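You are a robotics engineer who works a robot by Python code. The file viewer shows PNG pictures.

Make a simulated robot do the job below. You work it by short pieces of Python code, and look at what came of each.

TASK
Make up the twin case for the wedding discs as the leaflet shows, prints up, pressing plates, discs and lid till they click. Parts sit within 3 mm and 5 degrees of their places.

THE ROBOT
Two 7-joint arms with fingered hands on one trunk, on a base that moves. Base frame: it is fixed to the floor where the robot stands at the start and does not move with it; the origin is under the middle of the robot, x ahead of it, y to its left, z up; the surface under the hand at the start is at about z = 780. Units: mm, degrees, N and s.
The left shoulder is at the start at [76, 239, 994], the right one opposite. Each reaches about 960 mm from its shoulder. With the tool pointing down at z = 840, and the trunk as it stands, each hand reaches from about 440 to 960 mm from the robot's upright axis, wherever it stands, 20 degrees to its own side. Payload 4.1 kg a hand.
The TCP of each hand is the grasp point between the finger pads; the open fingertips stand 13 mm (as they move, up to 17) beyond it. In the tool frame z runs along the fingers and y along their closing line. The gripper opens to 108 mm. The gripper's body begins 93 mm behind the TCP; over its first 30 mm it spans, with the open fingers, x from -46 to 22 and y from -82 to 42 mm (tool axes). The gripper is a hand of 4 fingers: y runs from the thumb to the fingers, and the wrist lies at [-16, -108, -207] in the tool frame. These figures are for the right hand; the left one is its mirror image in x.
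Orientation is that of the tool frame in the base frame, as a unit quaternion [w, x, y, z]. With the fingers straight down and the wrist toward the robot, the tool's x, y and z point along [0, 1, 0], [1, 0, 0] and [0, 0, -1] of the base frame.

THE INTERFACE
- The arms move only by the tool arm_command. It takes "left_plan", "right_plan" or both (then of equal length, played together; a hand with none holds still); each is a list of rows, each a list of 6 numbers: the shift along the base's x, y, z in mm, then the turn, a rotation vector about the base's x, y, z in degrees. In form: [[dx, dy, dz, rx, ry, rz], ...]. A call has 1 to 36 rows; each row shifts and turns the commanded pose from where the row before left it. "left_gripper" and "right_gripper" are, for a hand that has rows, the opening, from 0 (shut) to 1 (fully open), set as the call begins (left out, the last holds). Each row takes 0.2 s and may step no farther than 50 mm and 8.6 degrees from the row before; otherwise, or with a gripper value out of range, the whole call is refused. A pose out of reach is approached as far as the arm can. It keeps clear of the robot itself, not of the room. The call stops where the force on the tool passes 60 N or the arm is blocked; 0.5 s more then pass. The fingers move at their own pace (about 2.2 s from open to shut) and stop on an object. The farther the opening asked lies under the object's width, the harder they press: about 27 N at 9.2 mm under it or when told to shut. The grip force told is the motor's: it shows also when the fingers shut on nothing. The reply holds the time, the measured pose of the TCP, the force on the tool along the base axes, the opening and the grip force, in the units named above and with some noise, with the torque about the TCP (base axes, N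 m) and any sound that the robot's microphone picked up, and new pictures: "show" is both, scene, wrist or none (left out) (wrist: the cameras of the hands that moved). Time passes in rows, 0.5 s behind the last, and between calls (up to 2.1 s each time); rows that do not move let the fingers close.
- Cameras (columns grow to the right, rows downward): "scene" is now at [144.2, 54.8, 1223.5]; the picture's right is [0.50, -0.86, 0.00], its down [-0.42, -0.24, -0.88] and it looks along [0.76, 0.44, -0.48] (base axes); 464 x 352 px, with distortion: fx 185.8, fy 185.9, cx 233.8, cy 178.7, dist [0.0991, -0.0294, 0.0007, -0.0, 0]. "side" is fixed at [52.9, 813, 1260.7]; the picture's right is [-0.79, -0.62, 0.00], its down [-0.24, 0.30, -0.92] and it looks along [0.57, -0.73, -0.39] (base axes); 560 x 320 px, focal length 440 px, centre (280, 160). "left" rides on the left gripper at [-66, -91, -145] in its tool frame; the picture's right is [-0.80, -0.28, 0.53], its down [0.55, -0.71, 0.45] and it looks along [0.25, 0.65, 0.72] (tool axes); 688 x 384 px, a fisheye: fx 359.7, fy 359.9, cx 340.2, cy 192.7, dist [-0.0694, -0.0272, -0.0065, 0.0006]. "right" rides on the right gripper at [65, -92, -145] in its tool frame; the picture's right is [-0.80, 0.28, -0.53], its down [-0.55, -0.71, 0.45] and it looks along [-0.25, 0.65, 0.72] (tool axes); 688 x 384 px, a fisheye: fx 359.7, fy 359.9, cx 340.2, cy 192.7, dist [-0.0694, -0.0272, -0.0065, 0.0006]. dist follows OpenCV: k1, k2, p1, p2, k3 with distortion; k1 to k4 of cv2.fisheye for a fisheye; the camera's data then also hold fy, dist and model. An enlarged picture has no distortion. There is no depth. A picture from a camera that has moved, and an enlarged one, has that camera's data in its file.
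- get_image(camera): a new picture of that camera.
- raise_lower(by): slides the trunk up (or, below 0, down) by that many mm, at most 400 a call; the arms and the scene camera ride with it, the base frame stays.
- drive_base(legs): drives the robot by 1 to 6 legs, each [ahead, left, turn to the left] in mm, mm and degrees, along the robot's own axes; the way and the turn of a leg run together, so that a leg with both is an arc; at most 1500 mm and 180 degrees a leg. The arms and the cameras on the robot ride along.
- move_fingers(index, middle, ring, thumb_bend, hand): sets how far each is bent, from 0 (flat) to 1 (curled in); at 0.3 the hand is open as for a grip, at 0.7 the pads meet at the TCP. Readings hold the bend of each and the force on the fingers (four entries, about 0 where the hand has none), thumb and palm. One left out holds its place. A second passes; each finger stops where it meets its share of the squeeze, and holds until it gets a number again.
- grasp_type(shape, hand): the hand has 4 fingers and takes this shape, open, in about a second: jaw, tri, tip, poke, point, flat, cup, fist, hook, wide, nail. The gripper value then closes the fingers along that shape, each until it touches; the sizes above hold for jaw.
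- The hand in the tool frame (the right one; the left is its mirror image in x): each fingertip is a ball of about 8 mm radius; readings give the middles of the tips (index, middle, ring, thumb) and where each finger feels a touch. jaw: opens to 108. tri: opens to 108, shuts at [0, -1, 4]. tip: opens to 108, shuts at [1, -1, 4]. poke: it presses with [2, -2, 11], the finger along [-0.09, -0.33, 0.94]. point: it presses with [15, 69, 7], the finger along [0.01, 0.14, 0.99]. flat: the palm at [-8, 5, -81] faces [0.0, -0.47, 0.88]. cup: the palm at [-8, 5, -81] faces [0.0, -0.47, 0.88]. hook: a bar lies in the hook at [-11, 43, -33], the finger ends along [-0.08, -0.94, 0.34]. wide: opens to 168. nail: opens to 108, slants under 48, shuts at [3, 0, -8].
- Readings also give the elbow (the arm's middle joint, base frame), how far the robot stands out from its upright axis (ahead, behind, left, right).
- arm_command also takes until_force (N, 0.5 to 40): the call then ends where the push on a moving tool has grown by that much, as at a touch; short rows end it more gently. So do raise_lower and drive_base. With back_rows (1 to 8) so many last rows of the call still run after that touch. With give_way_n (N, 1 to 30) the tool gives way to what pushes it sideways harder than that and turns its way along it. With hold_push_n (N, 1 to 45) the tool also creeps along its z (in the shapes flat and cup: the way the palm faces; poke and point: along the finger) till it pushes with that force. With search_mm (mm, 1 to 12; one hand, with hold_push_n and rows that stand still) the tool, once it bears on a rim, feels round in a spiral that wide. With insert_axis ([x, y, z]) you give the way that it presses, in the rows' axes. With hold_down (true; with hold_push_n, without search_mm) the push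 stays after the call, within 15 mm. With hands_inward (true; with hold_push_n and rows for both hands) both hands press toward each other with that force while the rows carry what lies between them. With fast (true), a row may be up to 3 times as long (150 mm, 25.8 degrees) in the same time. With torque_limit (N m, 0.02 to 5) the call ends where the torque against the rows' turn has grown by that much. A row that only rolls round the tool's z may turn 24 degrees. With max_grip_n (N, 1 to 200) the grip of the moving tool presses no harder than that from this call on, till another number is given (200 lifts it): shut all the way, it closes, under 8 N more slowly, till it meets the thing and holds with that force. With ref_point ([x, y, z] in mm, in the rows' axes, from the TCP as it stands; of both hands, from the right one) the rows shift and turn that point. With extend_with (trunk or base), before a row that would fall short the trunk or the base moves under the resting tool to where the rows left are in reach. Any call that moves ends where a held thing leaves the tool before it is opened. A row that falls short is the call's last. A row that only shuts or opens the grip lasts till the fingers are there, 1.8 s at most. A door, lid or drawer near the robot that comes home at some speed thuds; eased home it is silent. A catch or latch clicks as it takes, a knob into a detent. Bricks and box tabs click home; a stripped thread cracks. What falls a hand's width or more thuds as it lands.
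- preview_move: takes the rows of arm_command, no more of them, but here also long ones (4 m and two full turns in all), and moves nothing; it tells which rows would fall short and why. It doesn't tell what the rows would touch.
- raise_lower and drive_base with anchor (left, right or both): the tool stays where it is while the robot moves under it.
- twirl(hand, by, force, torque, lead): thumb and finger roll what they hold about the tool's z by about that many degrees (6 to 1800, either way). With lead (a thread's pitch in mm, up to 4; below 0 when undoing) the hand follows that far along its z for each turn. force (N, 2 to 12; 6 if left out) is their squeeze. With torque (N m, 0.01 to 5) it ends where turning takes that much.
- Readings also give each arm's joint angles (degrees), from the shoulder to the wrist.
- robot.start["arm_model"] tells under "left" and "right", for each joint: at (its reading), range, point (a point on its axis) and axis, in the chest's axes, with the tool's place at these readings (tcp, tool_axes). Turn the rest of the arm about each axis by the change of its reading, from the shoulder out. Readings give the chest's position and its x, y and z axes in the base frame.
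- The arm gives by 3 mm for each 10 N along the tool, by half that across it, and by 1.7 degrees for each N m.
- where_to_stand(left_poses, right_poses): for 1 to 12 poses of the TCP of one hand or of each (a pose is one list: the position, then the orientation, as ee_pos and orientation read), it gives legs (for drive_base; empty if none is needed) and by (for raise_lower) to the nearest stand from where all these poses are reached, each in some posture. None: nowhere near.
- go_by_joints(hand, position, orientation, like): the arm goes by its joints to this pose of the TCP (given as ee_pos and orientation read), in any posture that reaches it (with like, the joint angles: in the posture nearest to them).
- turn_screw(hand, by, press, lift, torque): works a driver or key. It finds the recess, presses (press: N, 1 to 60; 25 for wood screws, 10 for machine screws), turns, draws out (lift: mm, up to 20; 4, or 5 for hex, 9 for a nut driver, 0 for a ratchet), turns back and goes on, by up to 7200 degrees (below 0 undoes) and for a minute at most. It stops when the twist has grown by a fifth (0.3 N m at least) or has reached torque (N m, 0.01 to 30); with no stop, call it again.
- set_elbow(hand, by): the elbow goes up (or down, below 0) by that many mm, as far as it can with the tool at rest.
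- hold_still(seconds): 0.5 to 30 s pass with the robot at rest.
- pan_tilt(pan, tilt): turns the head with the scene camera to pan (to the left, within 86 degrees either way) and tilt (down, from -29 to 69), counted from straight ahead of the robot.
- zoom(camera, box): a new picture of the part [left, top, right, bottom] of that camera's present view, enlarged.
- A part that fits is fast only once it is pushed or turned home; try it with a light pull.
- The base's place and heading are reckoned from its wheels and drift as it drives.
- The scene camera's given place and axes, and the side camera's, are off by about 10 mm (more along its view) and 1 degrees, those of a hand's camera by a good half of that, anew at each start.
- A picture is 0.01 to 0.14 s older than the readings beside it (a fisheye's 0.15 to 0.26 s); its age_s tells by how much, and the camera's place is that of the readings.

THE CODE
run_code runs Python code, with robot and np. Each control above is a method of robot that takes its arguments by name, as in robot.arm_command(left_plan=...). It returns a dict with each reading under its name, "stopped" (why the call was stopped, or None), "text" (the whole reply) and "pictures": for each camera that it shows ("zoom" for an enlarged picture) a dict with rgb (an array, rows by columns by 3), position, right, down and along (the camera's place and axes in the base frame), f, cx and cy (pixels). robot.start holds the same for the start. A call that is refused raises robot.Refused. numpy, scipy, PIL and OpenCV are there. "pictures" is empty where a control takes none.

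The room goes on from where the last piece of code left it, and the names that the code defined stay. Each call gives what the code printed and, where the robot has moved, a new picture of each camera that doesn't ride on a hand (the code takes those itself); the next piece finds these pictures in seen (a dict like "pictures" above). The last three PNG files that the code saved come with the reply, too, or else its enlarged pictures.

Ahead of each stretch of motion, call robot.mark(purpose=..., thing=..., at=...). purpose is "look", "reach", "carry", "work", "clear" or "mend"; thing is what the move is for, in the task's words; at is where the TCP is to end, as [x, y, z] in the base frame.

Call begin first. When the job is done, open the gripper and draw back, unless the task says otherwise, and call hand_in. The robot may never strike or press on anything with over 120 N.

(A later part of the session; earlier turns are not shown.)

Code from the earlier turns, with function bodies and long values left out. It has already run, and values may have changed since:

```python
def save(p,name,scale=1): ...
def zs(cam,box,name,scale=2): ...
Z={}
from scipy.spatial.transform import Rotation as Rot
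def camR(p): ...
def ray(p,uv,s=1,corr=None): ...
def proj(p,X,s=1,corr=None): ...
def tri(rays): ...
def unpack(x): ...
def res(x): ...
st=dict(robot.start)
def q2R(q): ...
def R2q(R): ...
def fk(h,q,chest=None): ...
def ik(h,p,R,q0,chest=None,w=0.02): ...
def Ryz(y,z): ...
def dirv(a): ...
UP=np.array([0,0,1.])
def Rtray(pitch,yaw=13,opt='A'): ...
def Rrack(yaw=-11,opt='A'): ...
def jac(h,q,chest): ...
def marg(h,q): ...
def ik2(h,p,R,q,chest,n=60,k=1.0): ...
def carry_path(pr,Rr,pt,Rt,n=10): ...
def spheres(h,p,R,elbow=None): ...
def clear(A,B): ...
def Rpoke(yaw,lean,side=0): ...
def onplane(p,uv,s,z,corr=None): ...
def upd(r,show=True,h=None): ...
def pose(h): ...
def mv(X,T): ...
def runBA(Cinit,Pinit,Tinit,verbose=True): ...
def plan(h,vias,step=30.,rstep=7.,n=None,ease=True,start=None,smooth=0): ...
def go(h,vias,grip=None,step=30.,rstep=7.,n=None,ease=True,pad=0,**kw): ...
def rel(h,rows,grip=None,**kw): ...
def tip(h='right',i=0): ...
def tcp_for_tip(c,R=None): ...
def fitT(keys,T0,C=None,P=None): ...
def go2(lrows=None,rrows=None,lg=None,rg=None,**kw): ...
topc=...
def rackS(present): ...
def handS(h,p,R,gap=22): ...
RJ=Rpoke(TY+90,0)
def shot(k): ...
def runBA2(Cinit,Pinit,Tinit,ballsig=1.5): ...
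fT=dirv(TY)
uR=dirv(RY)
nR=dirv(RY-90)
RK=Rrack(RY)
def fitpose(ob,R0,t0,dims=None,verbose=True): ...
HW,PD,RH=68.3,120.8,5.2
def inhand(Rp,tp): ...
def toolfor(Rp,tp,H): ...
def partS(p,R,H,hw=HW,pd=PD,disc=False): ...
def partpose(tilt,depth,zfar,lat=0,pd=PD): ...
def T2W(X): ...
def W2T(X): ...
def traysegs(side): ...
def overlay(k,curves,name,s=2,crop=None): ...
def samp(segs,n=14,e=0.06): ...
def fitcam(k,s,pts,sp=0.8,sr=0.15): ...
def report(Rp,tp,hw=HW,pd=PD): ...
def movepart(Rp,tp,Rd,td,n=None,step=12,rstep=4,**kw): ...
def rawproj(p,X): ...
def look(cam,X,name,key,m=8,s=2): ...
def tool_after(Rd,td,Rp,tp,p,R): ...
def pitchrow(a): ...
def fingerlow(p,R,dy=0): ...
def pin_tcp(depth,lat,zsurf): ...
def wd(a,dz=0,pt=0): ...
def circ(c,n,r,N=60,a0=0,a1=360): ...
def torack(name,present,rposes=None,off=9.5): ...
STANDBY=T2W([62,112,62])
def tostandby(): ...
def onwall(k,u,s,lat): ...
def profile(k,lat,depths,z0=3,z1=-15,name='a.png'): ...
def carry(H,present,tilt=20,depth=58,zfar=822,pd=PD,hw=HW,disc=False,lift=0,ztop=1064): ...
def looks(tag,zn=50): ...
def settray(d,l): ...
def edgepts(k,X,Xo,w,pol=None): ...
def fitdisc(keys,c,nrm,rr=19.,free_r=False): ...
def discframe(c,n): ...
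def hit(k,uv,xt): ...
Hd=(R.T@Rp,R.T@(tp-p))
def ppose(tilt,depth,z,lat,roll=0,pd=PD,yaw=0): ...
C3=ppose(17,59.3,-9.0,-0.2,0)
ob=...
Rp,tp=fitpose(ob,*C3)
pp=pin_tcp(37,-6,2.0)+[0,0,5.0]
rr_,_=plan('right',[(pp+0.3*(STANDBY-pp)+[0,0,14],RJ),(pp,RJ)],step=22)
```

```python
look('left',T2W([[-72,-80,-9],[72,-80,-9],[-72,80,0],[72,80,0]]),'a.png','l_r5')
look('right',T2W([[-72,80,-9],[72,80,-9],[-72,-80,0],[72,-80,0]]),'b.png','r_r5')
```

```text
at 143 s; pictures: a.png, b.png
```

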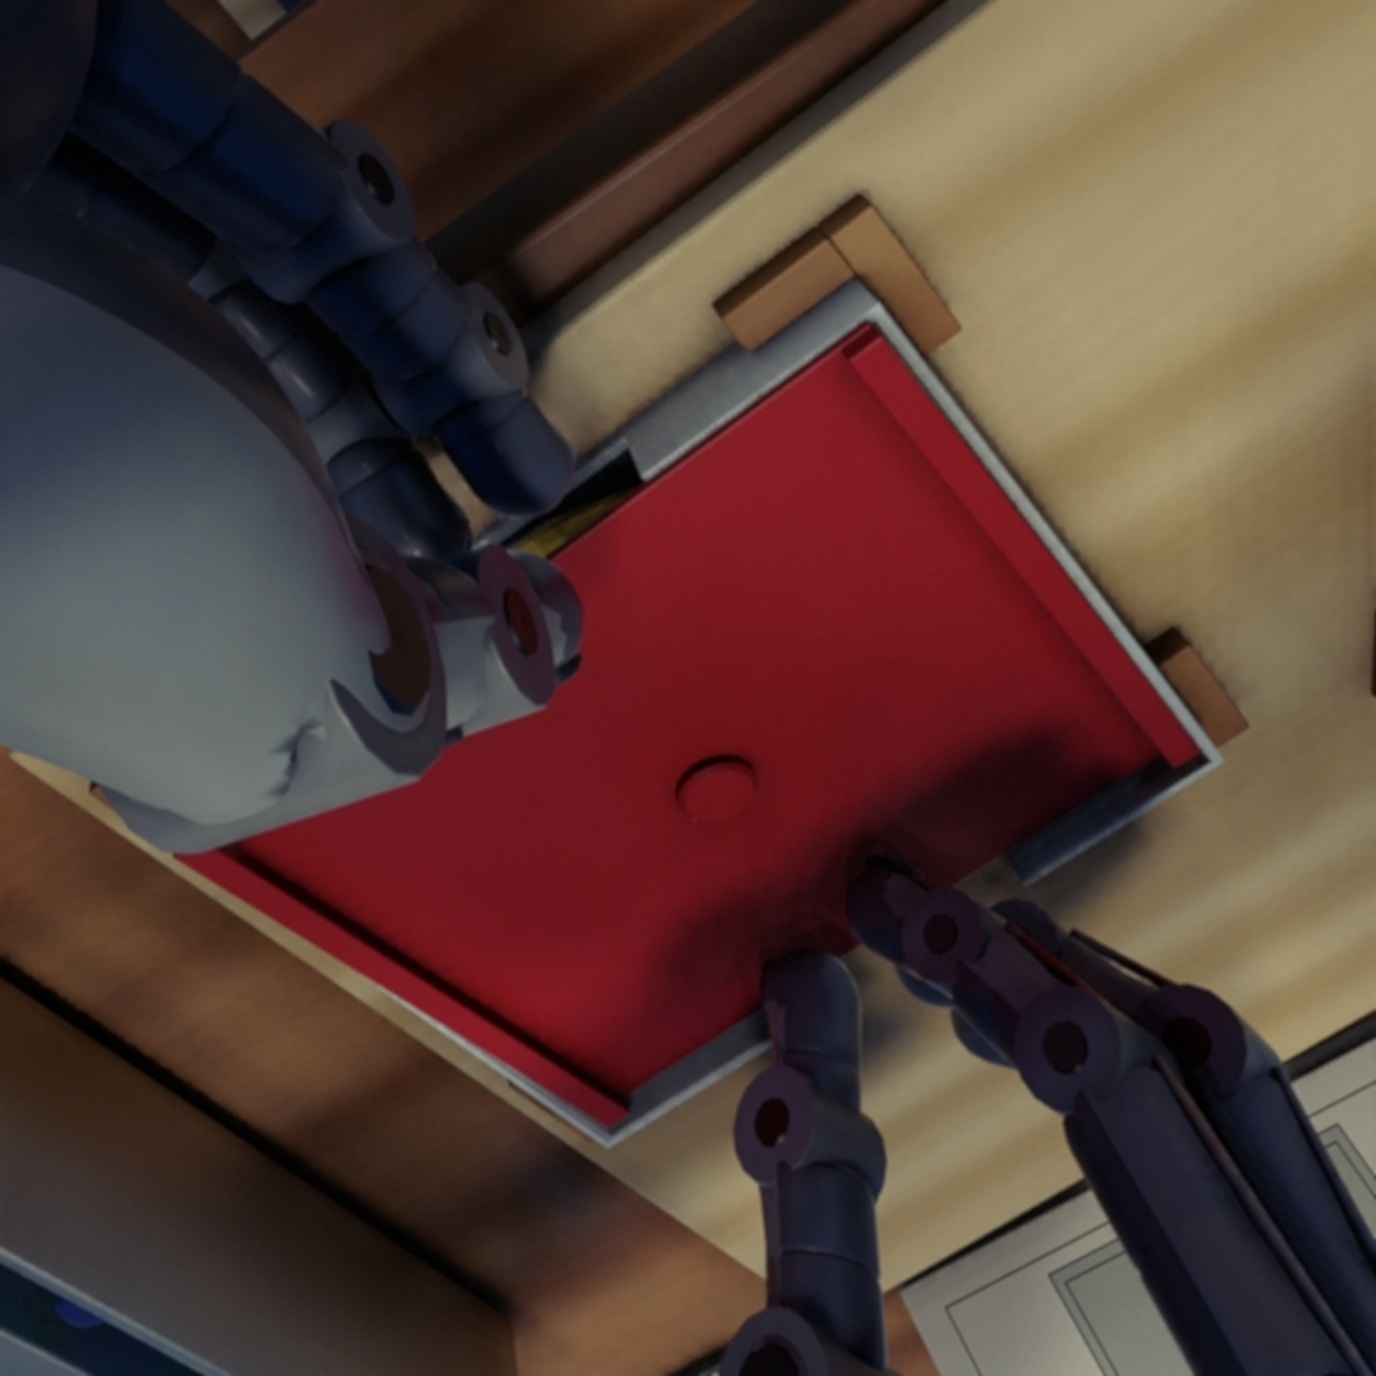

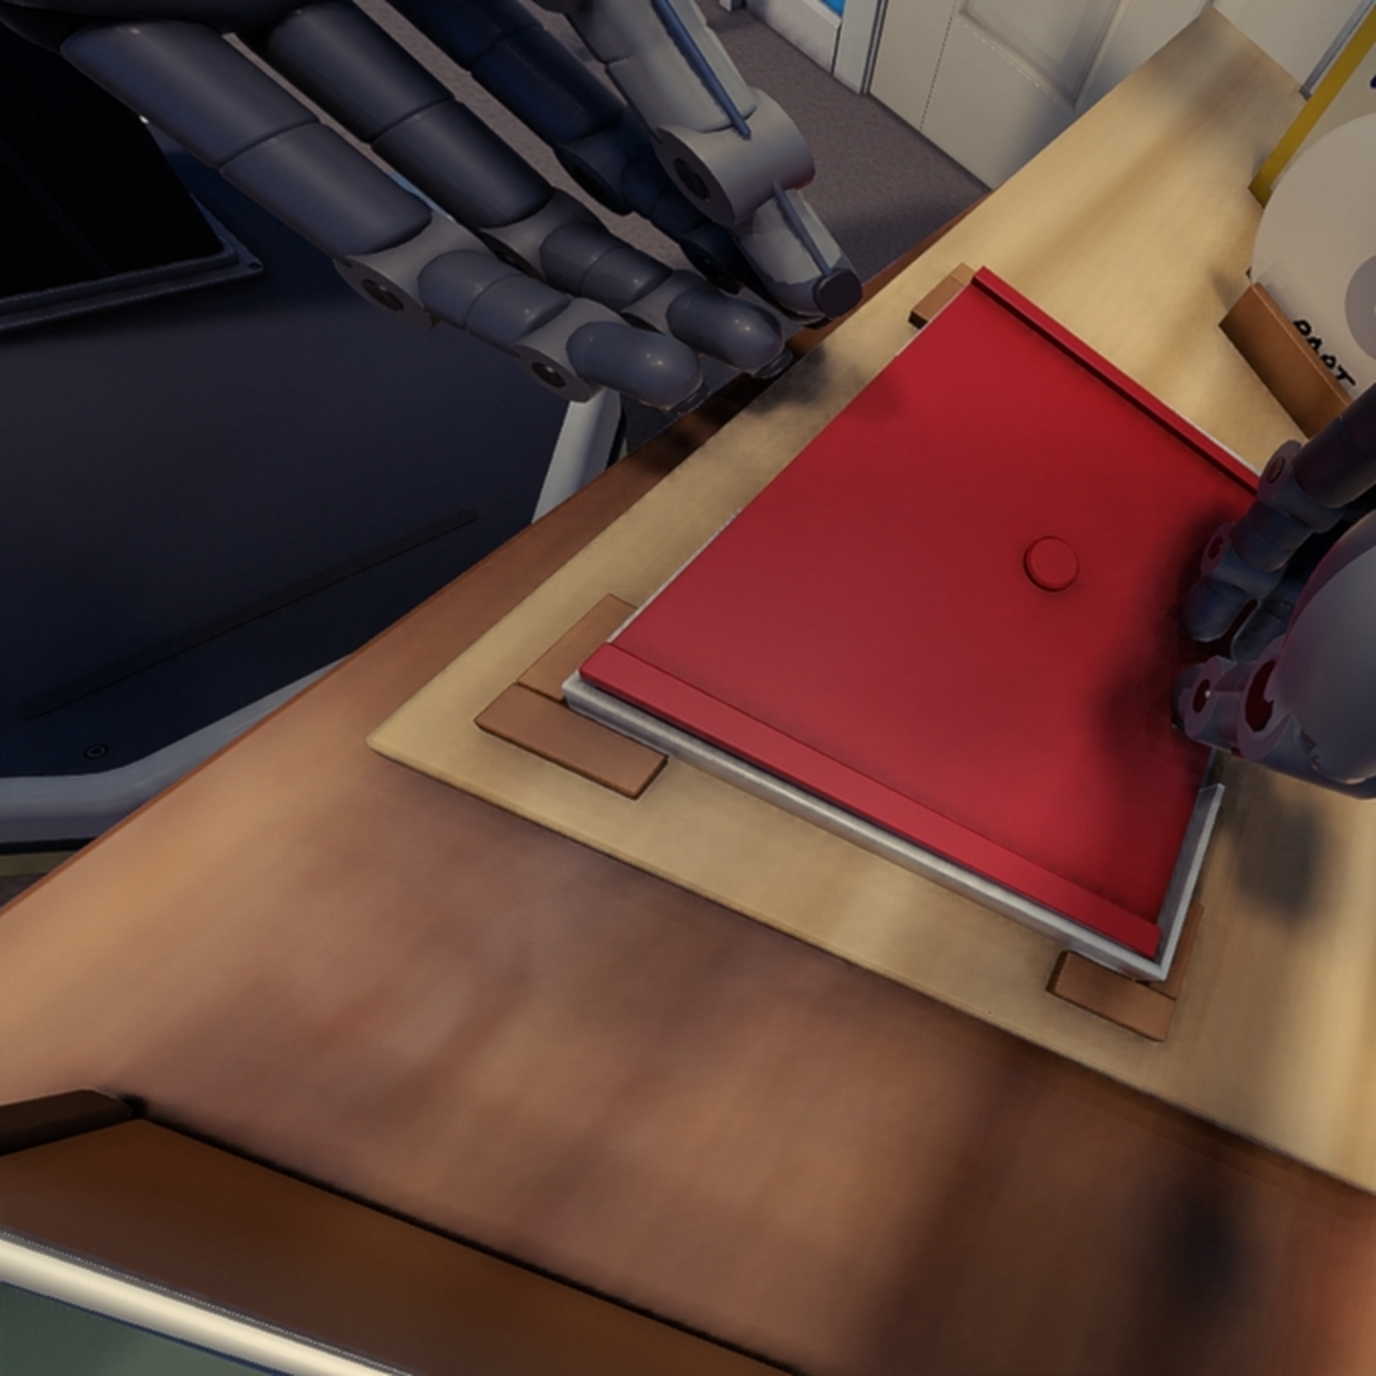

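```python
fitcam('l_r5',2,{'uNL':(877,301),'uFL':(1224,760),'uFR':(609,1148)})
fitcam('r_r5',2,{'uNR':(562,685),'uFR':(1167,980),'kNR':(474,721),'kFR':(1163,1040)})
ob=[('l_r5',2,[((-HW,0,0),(869,322)),((-HW,-RH,0),(883,338)),((-HW,-RH,PD),(1200,753)),((-HW+6,-RH,0),(850,359)),((-HW+6,-RH,PD),(1174,769)),((HW,-RH,PD),(611,1125)),((HW-6,-RH,PD),(631,1112))]),
    ('r_r5',2,[((HW,-RH,0),(580,668)),((HW-6,-RH,0),(608,641)),((-HW,-RH,0),(984,266)),((HW,-RH,PD),(1156,956)),((HW-6,-RH,PD),(1162,928))])]
Rp,tp=fitpose(ob,*ppose(3,59.5,-6.3,0)); report(Rp,tp)
print('tilt',np.degrees(np.arcsin(-Rp[2,2])))
look('left',T2W([[-66,-28,-6],[-55,-28,-6],[-66,-74,6],[-55,-74,6]]),'a.png','l_r5c',s=1)
look('right',T2W([[45,60,-6],[66,60,-6],[45,74,6],[66,74,6]]),'b.png','r_r5c',s=1)
look('right',T2W([[-45,60,-6],[-66,60,-6],[-45,74,6],[-66,74,6]]),'c.png','r_r5d',s=1)
```

```text
l_r5 cam [0.2, 0.49, -0.1, -0.03, -0.07, 0.17] res [[1, 0], [0, 0], [-1, 0]]
r_r5 cam [-0.54, -0.04, -1.39, -0.04, -0.02, 0.07] res [[-4, 1], [-2, 4], [1, -4], [3, -1]]
res [0, -4, 1, -2, 3, -2, 0, 3, 0, 0, -2, 1, 2, -1, -1, 2, 0, -1, 1, -1, -2, 5, 2, 2]
   nearL [-62.2 -68.4   0.6]   nearR [-61.6  68.1  -0.1]   farL [ 58.4 -69.   -6. ]   farR [59.  67.6 -6.6]
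tilt 3.1176512690242393
at 143 s; pictures: a.png, b.png, c.png
```

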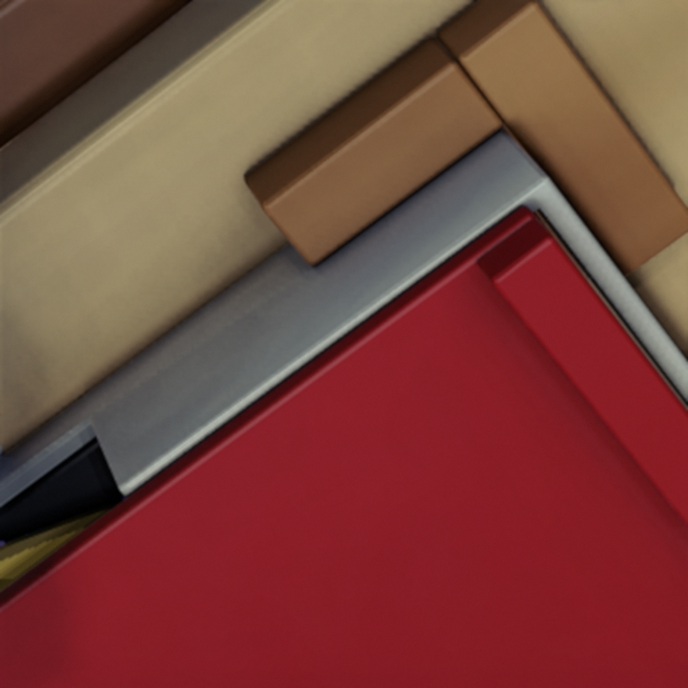

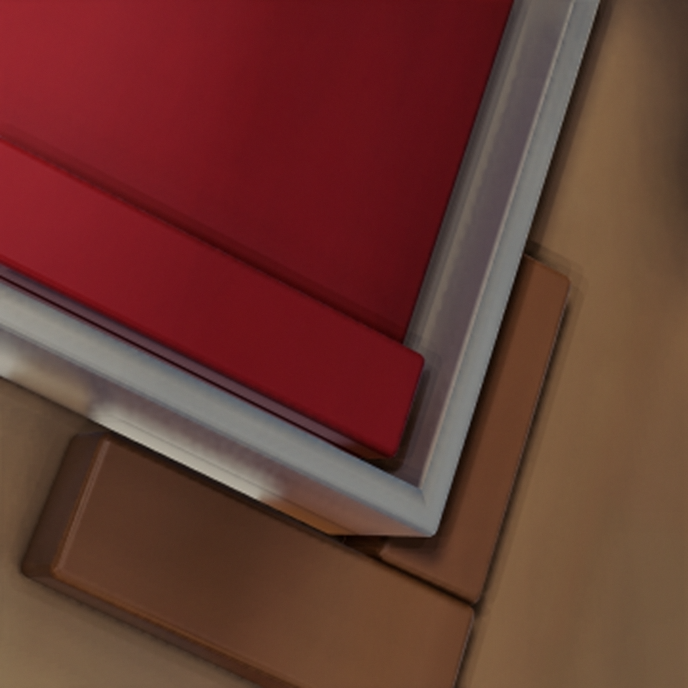

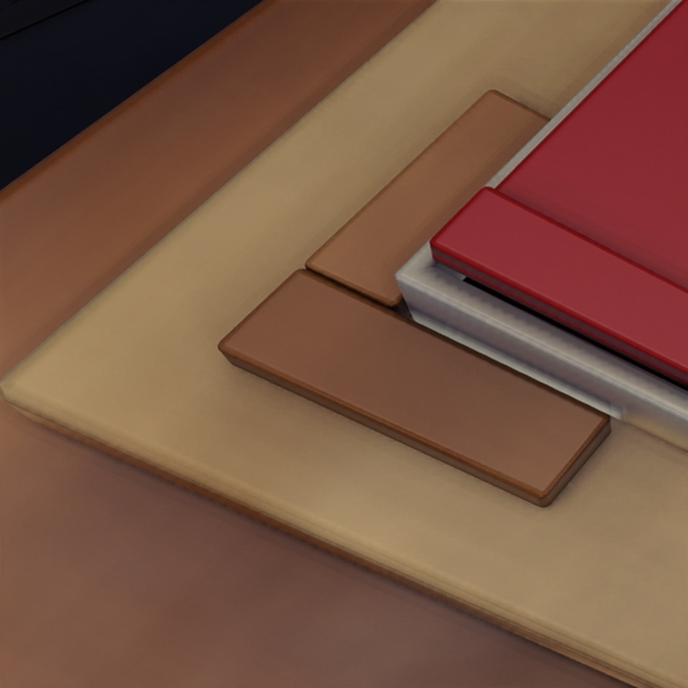

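```python
pr,_=pose('right')
robot.mark(purpose='mend',thing='red plate',at=(pr+3*fT).tolist())
r=rel('right',[list(1.0*fT)]*3+[[0,0,0]],hold_push_n=3)
```

```text
t 144.3 stopped: None
  right [596.4, 118.7, 814.4] F [-1.1, -0.5, 2.4] gap 6.9 grip 0.0 ff [0.0, 0.0, 0.1, 0.1, 2.7, 0.0] q [97, 29, -97, 70, -36, 53, 113]
  > right joints allow a turn about the tool's z of: [70.0, -70.0]
at 144 s; pictures: scene, side
```

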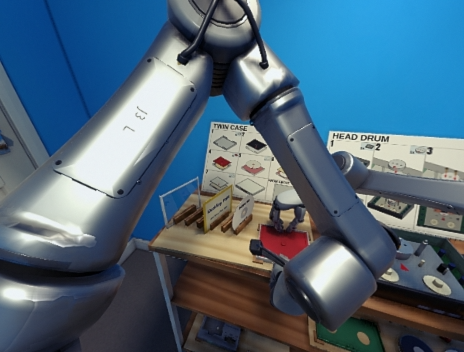

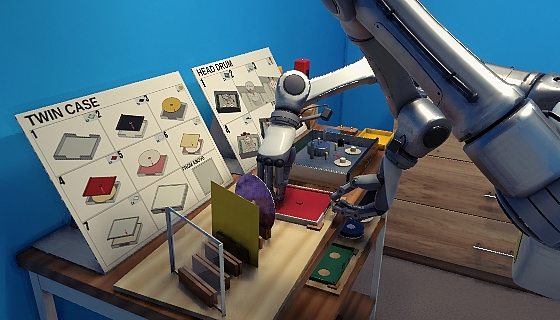

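```python
look('left',T2W([[-72,-80,-9],[72,-80,-9],[-72,80,0],[72,80,0]]),'a.png','l_r6')
look('right',T2W([[-72,80,-9],[72,80,-9],[-72,-80,0],[72,-80,0]]),'b.png','r_r6')
```

```text
at 144 s; pictures: a.png, b.png
```

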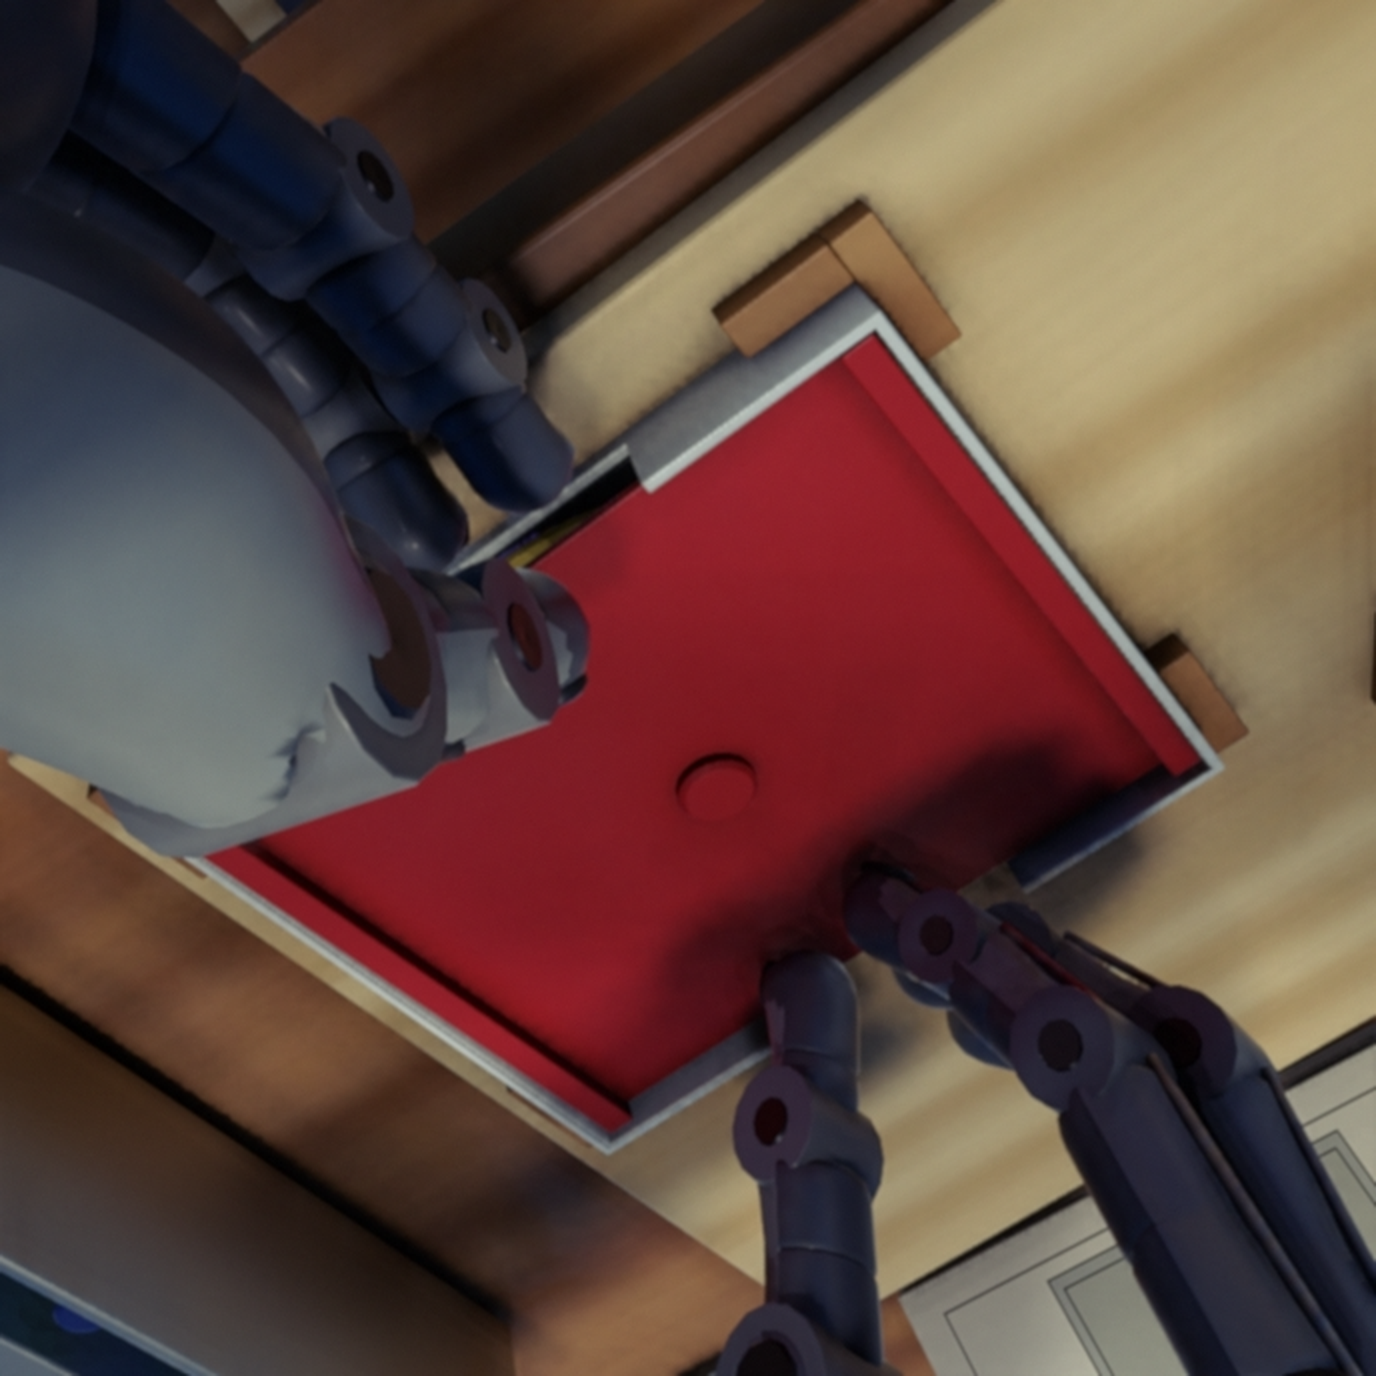

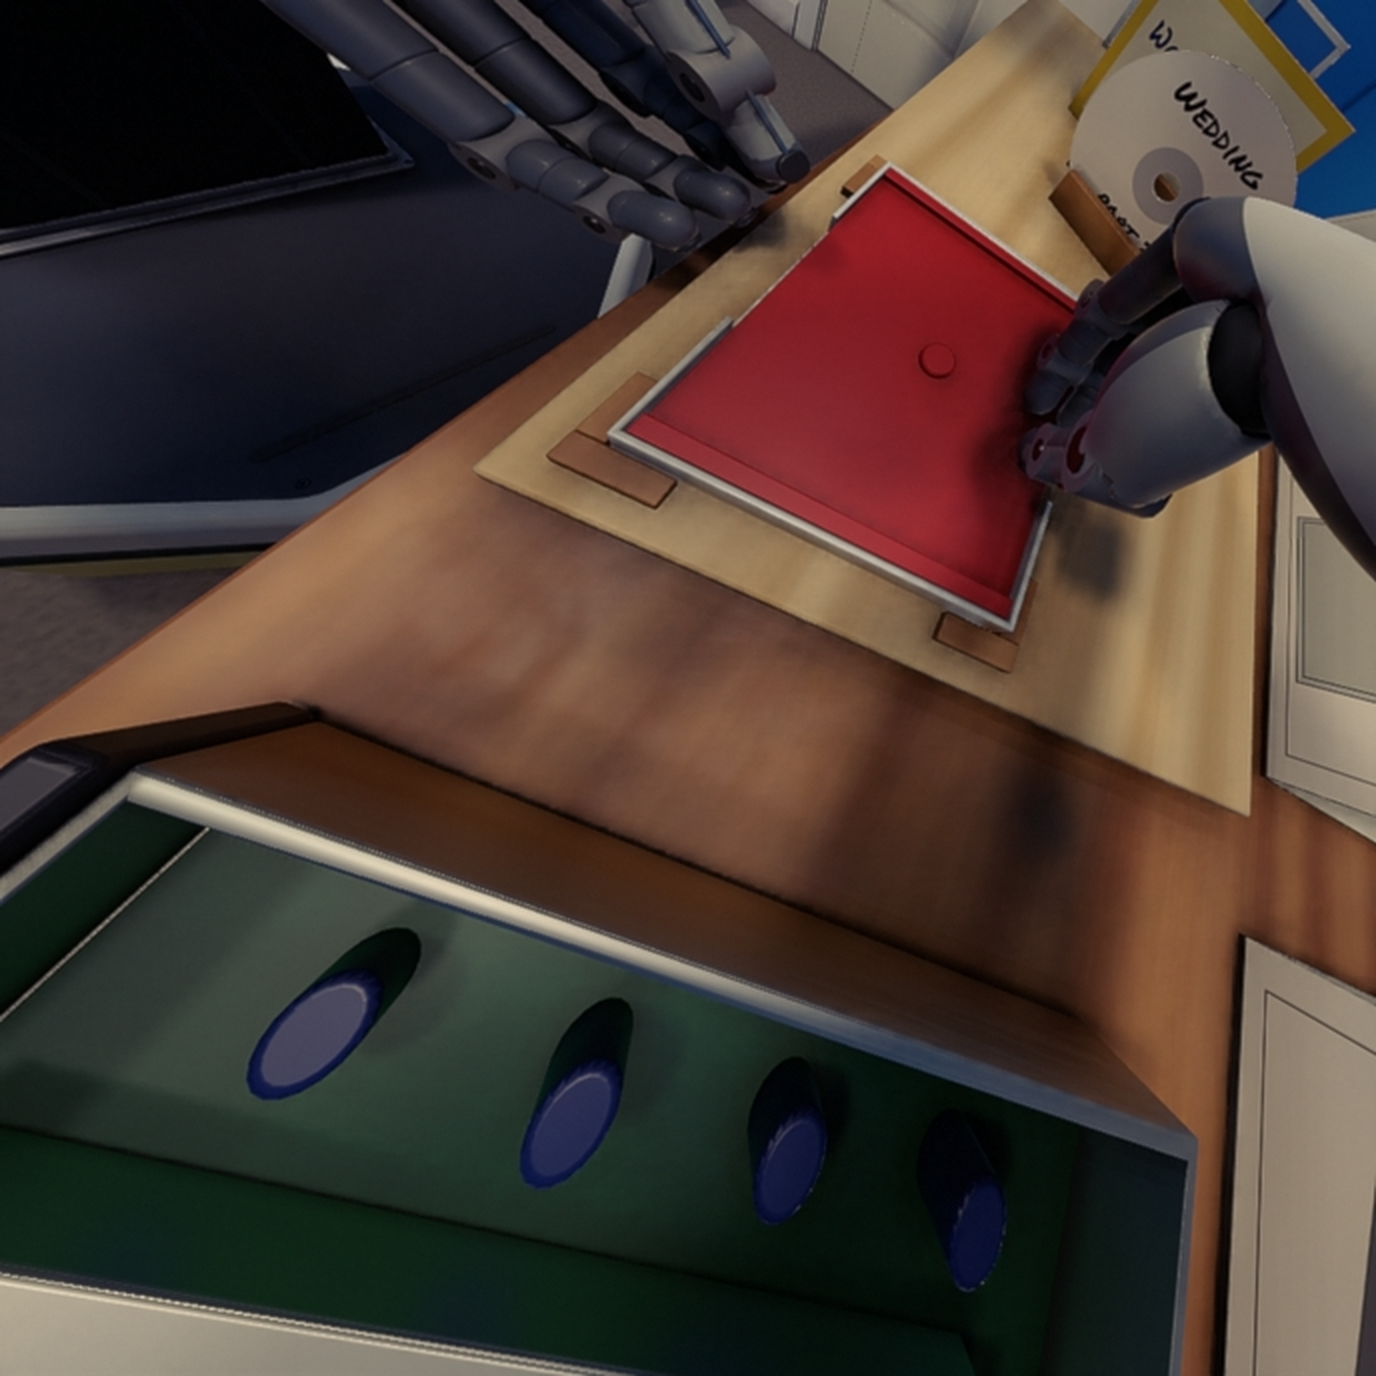

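```python
present=['lid','card','white']
pr,_=pose('right'); pc=T2W([0.5,0,-4.5+21])
rrows,rposes=plan('right',[(pr+[0,0,10],RJ),(0.5*(pr+pc)+[0,0,10],RJ),(pc,RJ)],step=10)
lrows,hov,ok=torack('white',present,rposes,9.0); print(hov)
```

```text
17 rack [139, 135, 126, 117, 107, 99, 94, 90, 87, 81, 74, 67, 59, 53, 45, 40, 25, 12]
right [110, 108, 106, 99, 89, 84, 82, 82, 84, 85, 84, 78, 72, 68, 68, 71, 66, 61]
every row is in reach
[571.3 241.3 934.4]
at 144 s; pictures: scene, side
```

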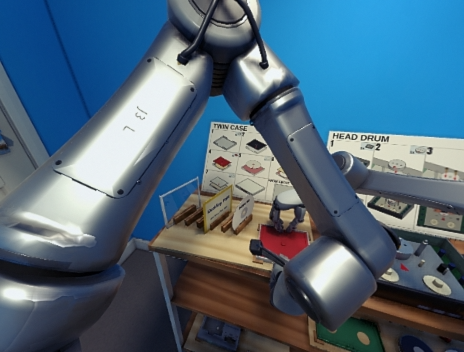

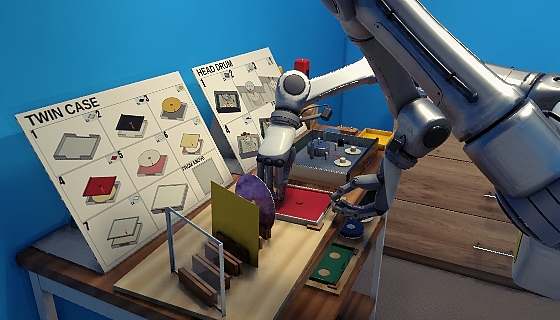

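```python
robot.mark(purpose='reach',thing='white disc',at=hov.tolist())
if ok:
    go2(lrows+[[0]*6],rrows,lg=0.11,rg=0.2)
    print([W2T(tip('right',i)).round(1).tolist() for i in range(4)])
    robot.mark(purpose='work',thing='red plate',at=T2W([0.5,0,7]).tolist())
    r=rel('right',[[0,0,-2.5]]*2+[[0,0,-1.5]]*14,until_force=28)
    print([W2T(tip('right',i)).round(1).tolist() for i in range(4)])
```

```text
t 148.7 stopped: None
  left [570.4, 239.3, 935.1] F [0.5, -0.1, 0.0] gap 11.8 grip 0.0 ff [0.0, 0.1, 0.0, 0.0, 0.1, 0.0] q [123, 57, -113, 97, -82, 100, -47]
  right [550.9, 107.0, 822.1] F [-0.1, 0.9, -0.4] gap 21.8 grip 0.0 ff [0.0, 0.0, 0.1, 0.1, 0.1, 0.1] q [99, 34, -98, 82, -39, 47, 119]
  > left joints allow a turn about the tool's z of: [110.0, -240.0]
  > right joints allow a turn about the tool's z of: [80.0, -110.0]
[[-6.1, -17.0, 13.1], [11.3, -17.2, 12.4], [28.7, -17.1, 15.8], [2.2, 20.5, 13.9]]
t 152.0 stopped: stopped in row 14 (right hand): the force on the tool changed by as much as was asked; the commanded pose now lies on the row's line, as far along as the tool got
  right [550.7, 109.4, 815.8] F [1.9, 0.3, 4.6] gap 21.4 grip 0.0 ff [0.0, 0.0, 0.1, 0.0, 3.6, 0.1] q [99, 34, -98, 82, -40, 47, 119]
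  > right joints allow a turn about the tool's z of: [80.0, -110.0]
  > heard: snap
  > stopped in row 14 (right hand): the force on the tool changed by as much as was asked; the commanded pose now lies on the row's line, as far along as the tool got
[[-6.4, -19.9, 6.4], [11.8, -19.5, 6.1], [29.2, -19.4, 9.4], [2.6, 18.2, 7.6]]
at 152 s; pictures: scene, side
```

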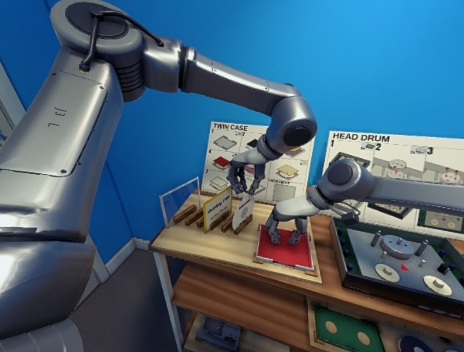

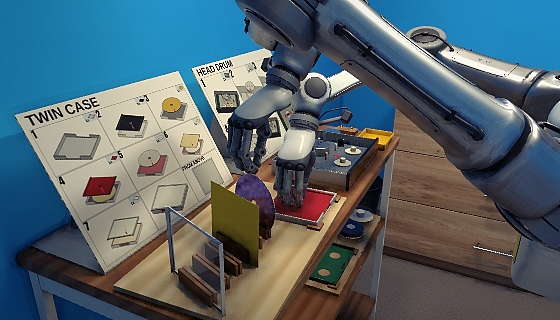

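```python
look('right',T2W([[-66,72,-4],[66,72,-4],[-66,-72,0],[66,-72,0]]),'b.png','r_r7',m=4)
X=[topc['white']+a*uR+b*nR+[0,0,c] for a in(-65,65) for b in(-25,25) for c in (0,-90)]
look('left',np.array(X),'a.png','l_w0')
```

```text
at 152 s; pictures: b.png, a.png
```

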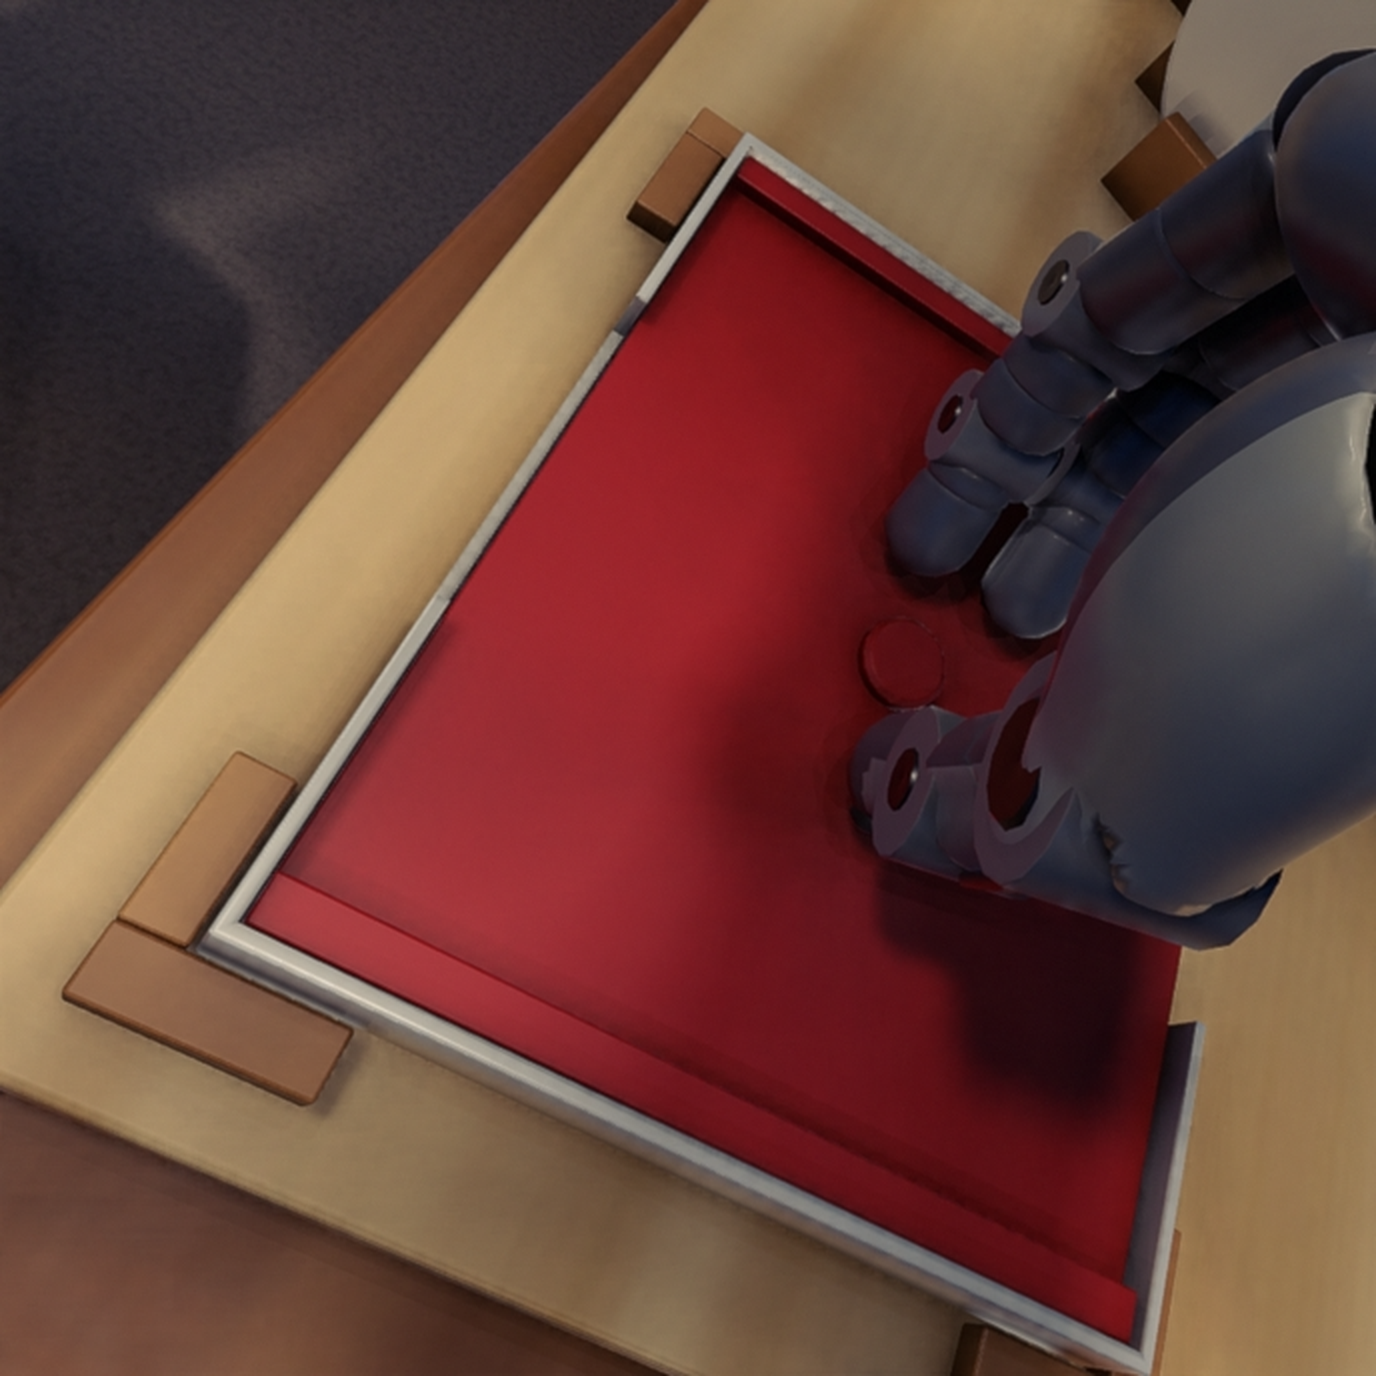

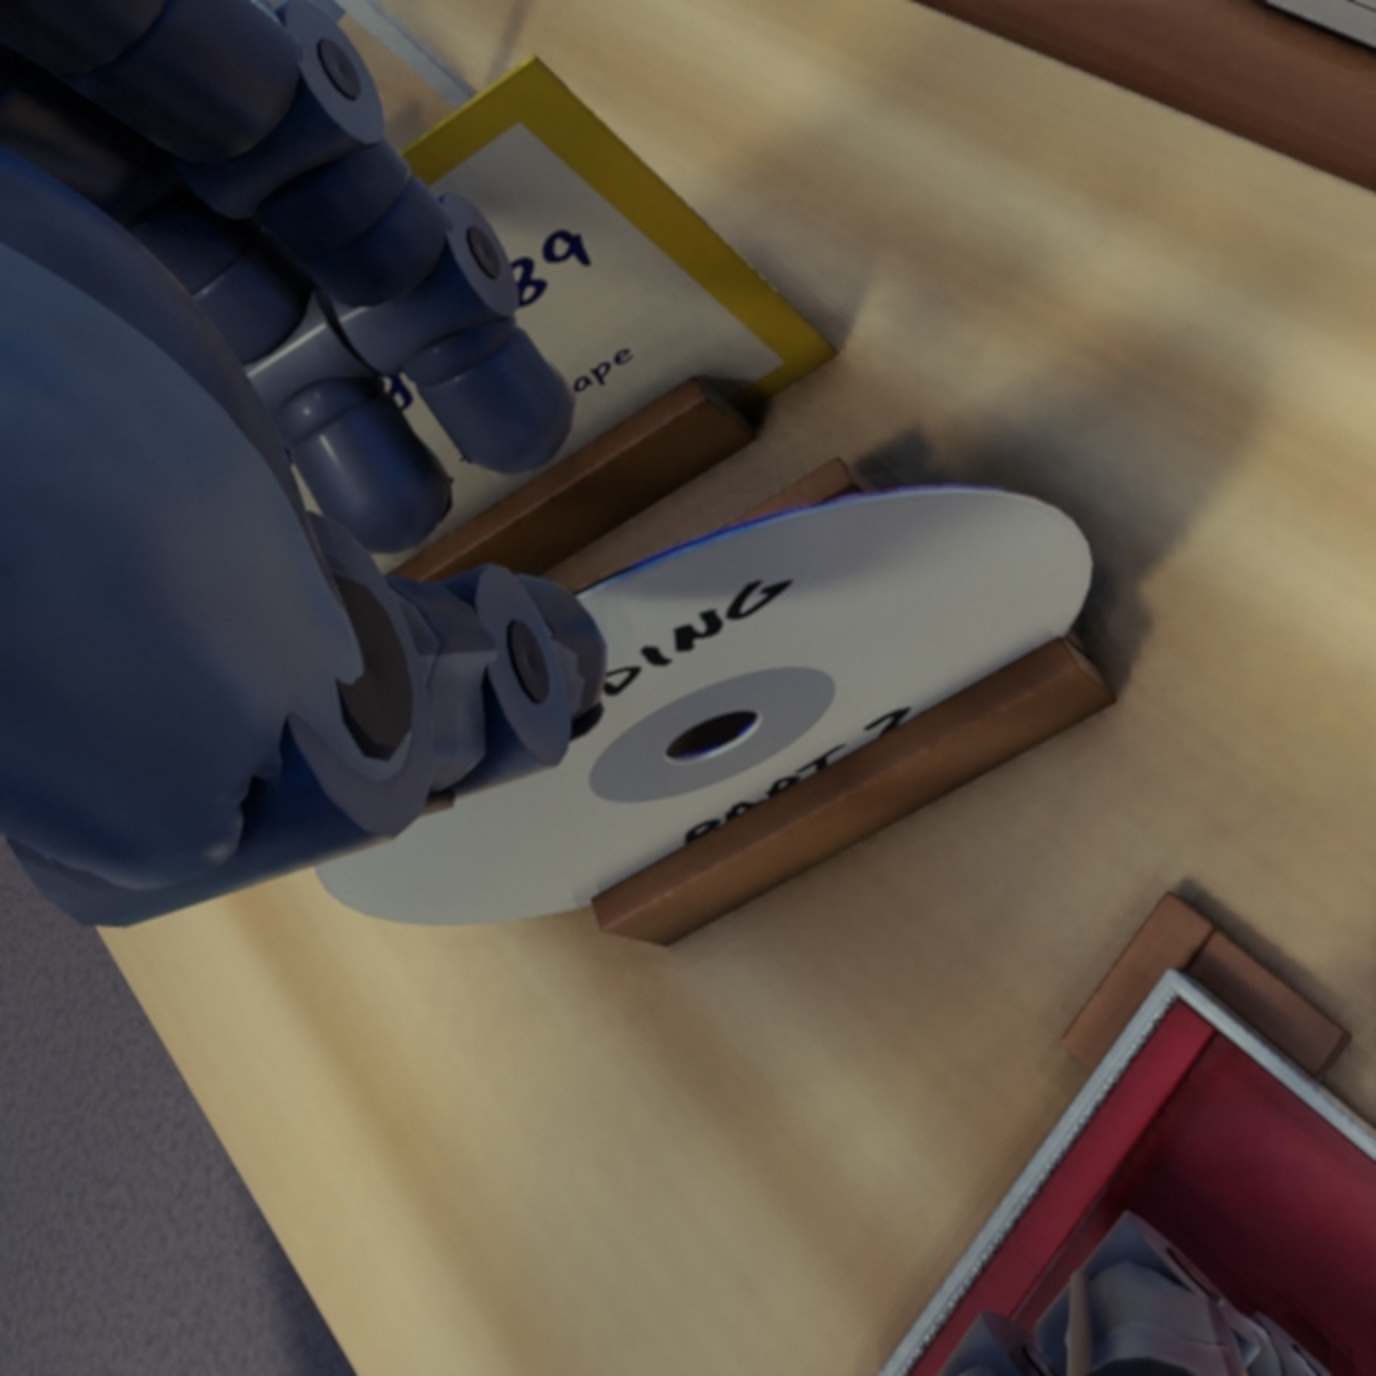

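```python
c0=topc['white']-[0,0,60]
for keys in (['l_w0'],['l_r0','l_r1','l_w0']):
    wc,wn=fitdisc(keys,c0+0.6*nR,nR.copy(),rr=19.35)
    up=UP-wn*(UP@wn); up/=np.linalg.norm(up); top=wc+60*up-0.6*wn
    print('top',top,'yaw',np.degrees(np.arctan2(-wn[0],-wn[1])).round(1)*-1,'lean',np.degrees(np.arcsin(wn[2])).round(1))
overlay('l_w0',[(circ(wc,wn,60,120),'red'),(circ(wc,wn,7.5,20),'red'),(circ(wc,wn,19.35,30),'red')],'a.png')
p,R=pose('left'); print(p,Z['l_w0']['position']-R@np.array([-66,-91,-145]))
```

```text
centre [48.24, -125.63, 46.55] tilt -23.7 roll 66.3 ring 19.34 med 0.48
top [560.9 241.3 912.1] yaw -8.0 lean -1.0
centre [48.5, -124.96, 47.48] tilt -23.9 roll 66.1 ring 19.34 med 0.72
top [561.3 240.8 913.1] yaw -8.1 lean -0.9
[570.6 238.9 934.8] [571.  240.1 932.9]
at 152 s; pictures: a.png
```

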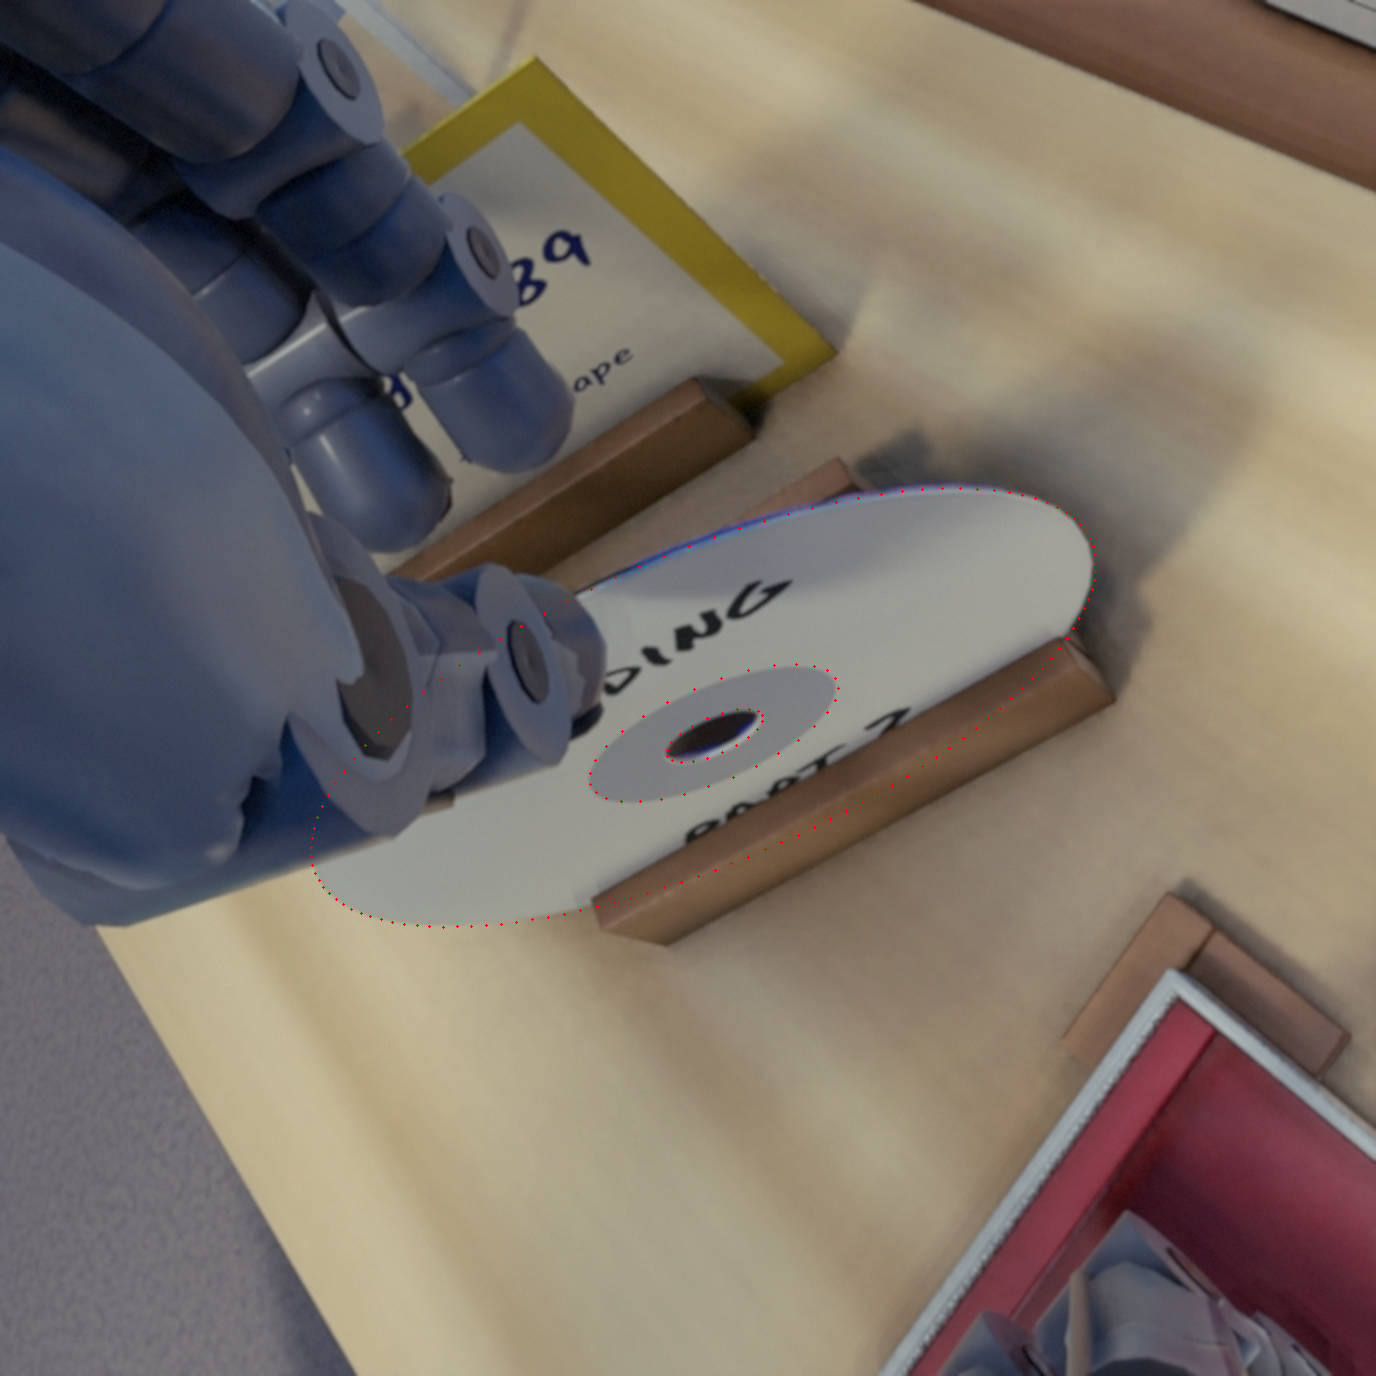

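```python
topc['white']=np.array([561.2,241.4,911.0])
g=topc['white']+9*uR; g[2]=902.5
p,R=pose('left'); ps=np.array([570.8,239.9,934.7])
lrows,_=plan('left',[(g+[0,0,16],RK),(g,RK)],step=9,start=(ps,R))
robot.mark(purpose='reach',thing='white disc',at=g.tolist())
r=go2(lrows,tostandby(),rg=0.05)
p,R=pose('left'); print(g,p-g)
if np.linalg.norm(st['left_ft_force'])<3 and abs((p-g)@nR)<2.5:
    r=rel('left',[[0,0,0]]*2,grip=0)
    present=['lid','card']
    print(Hd[1],Rot.from_matrix(Hd[0]).as_euler('xyz',degrees=True))
    rows,pe,ok=carry(Hd,present,tilt=18,depth=59,zfar=812,pd=120,hw=60,disc=True,ztop=1050)
```

```text
t 154.0 stopped: None
  left [570.4, 240.8, 901.8] F [-0.8, 0.3, -0.2] gap 11.8 grip 0.1 ff [0.0, 0.1, 0.1, 0.0, 0.1, 0.1] q [120, 56, -113, 99, -83, 97, -44]
  right [637.4, 14.5, 865.7] F [0.3, -0.2, 0.1] gap 6.6 grip 0.0 ff [0.1, 0.1, 0.1, 0.0, 0.0, 0.1] q [97, 40, -95, 68, -34, 64, 106]
  > left joints allow a turn about the tool's z of: [110.0, -240.0]
  > right joints allow a turn about the tool's z of: [70.0, -70.0]
[570.1 240.1 902.5] [ 0.3  0.7 -0.7]
t 155.3 stopped: None
  left [570.3, 241.0, 901.5] F [0.5, 1.0, 0.4] gap 0.0 grip 18.0 ff [7.3, 4.2, 4.4, 0.0, 15.4, 0.0] q [120, 56, -113, 99, -83, 97, -44]
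  > left joints allow a turn about the tool's z of: [110.0, -240.0]
[ 7.2 -0.8 -8.6] [ 2.7  0.7 -5. ]
18 rack [72, 78, 92, 103, 113, 121, 128, 133, 138, 141, 143, 142, 139, 136, 134, 136, 139, 141, 142]
right 39 lowest [942, 931, 915, 897, 878, 854, 827, 812] end [501.2 102.  845.9]
every row is in reach
at 155 s; pictures: scene, side
```

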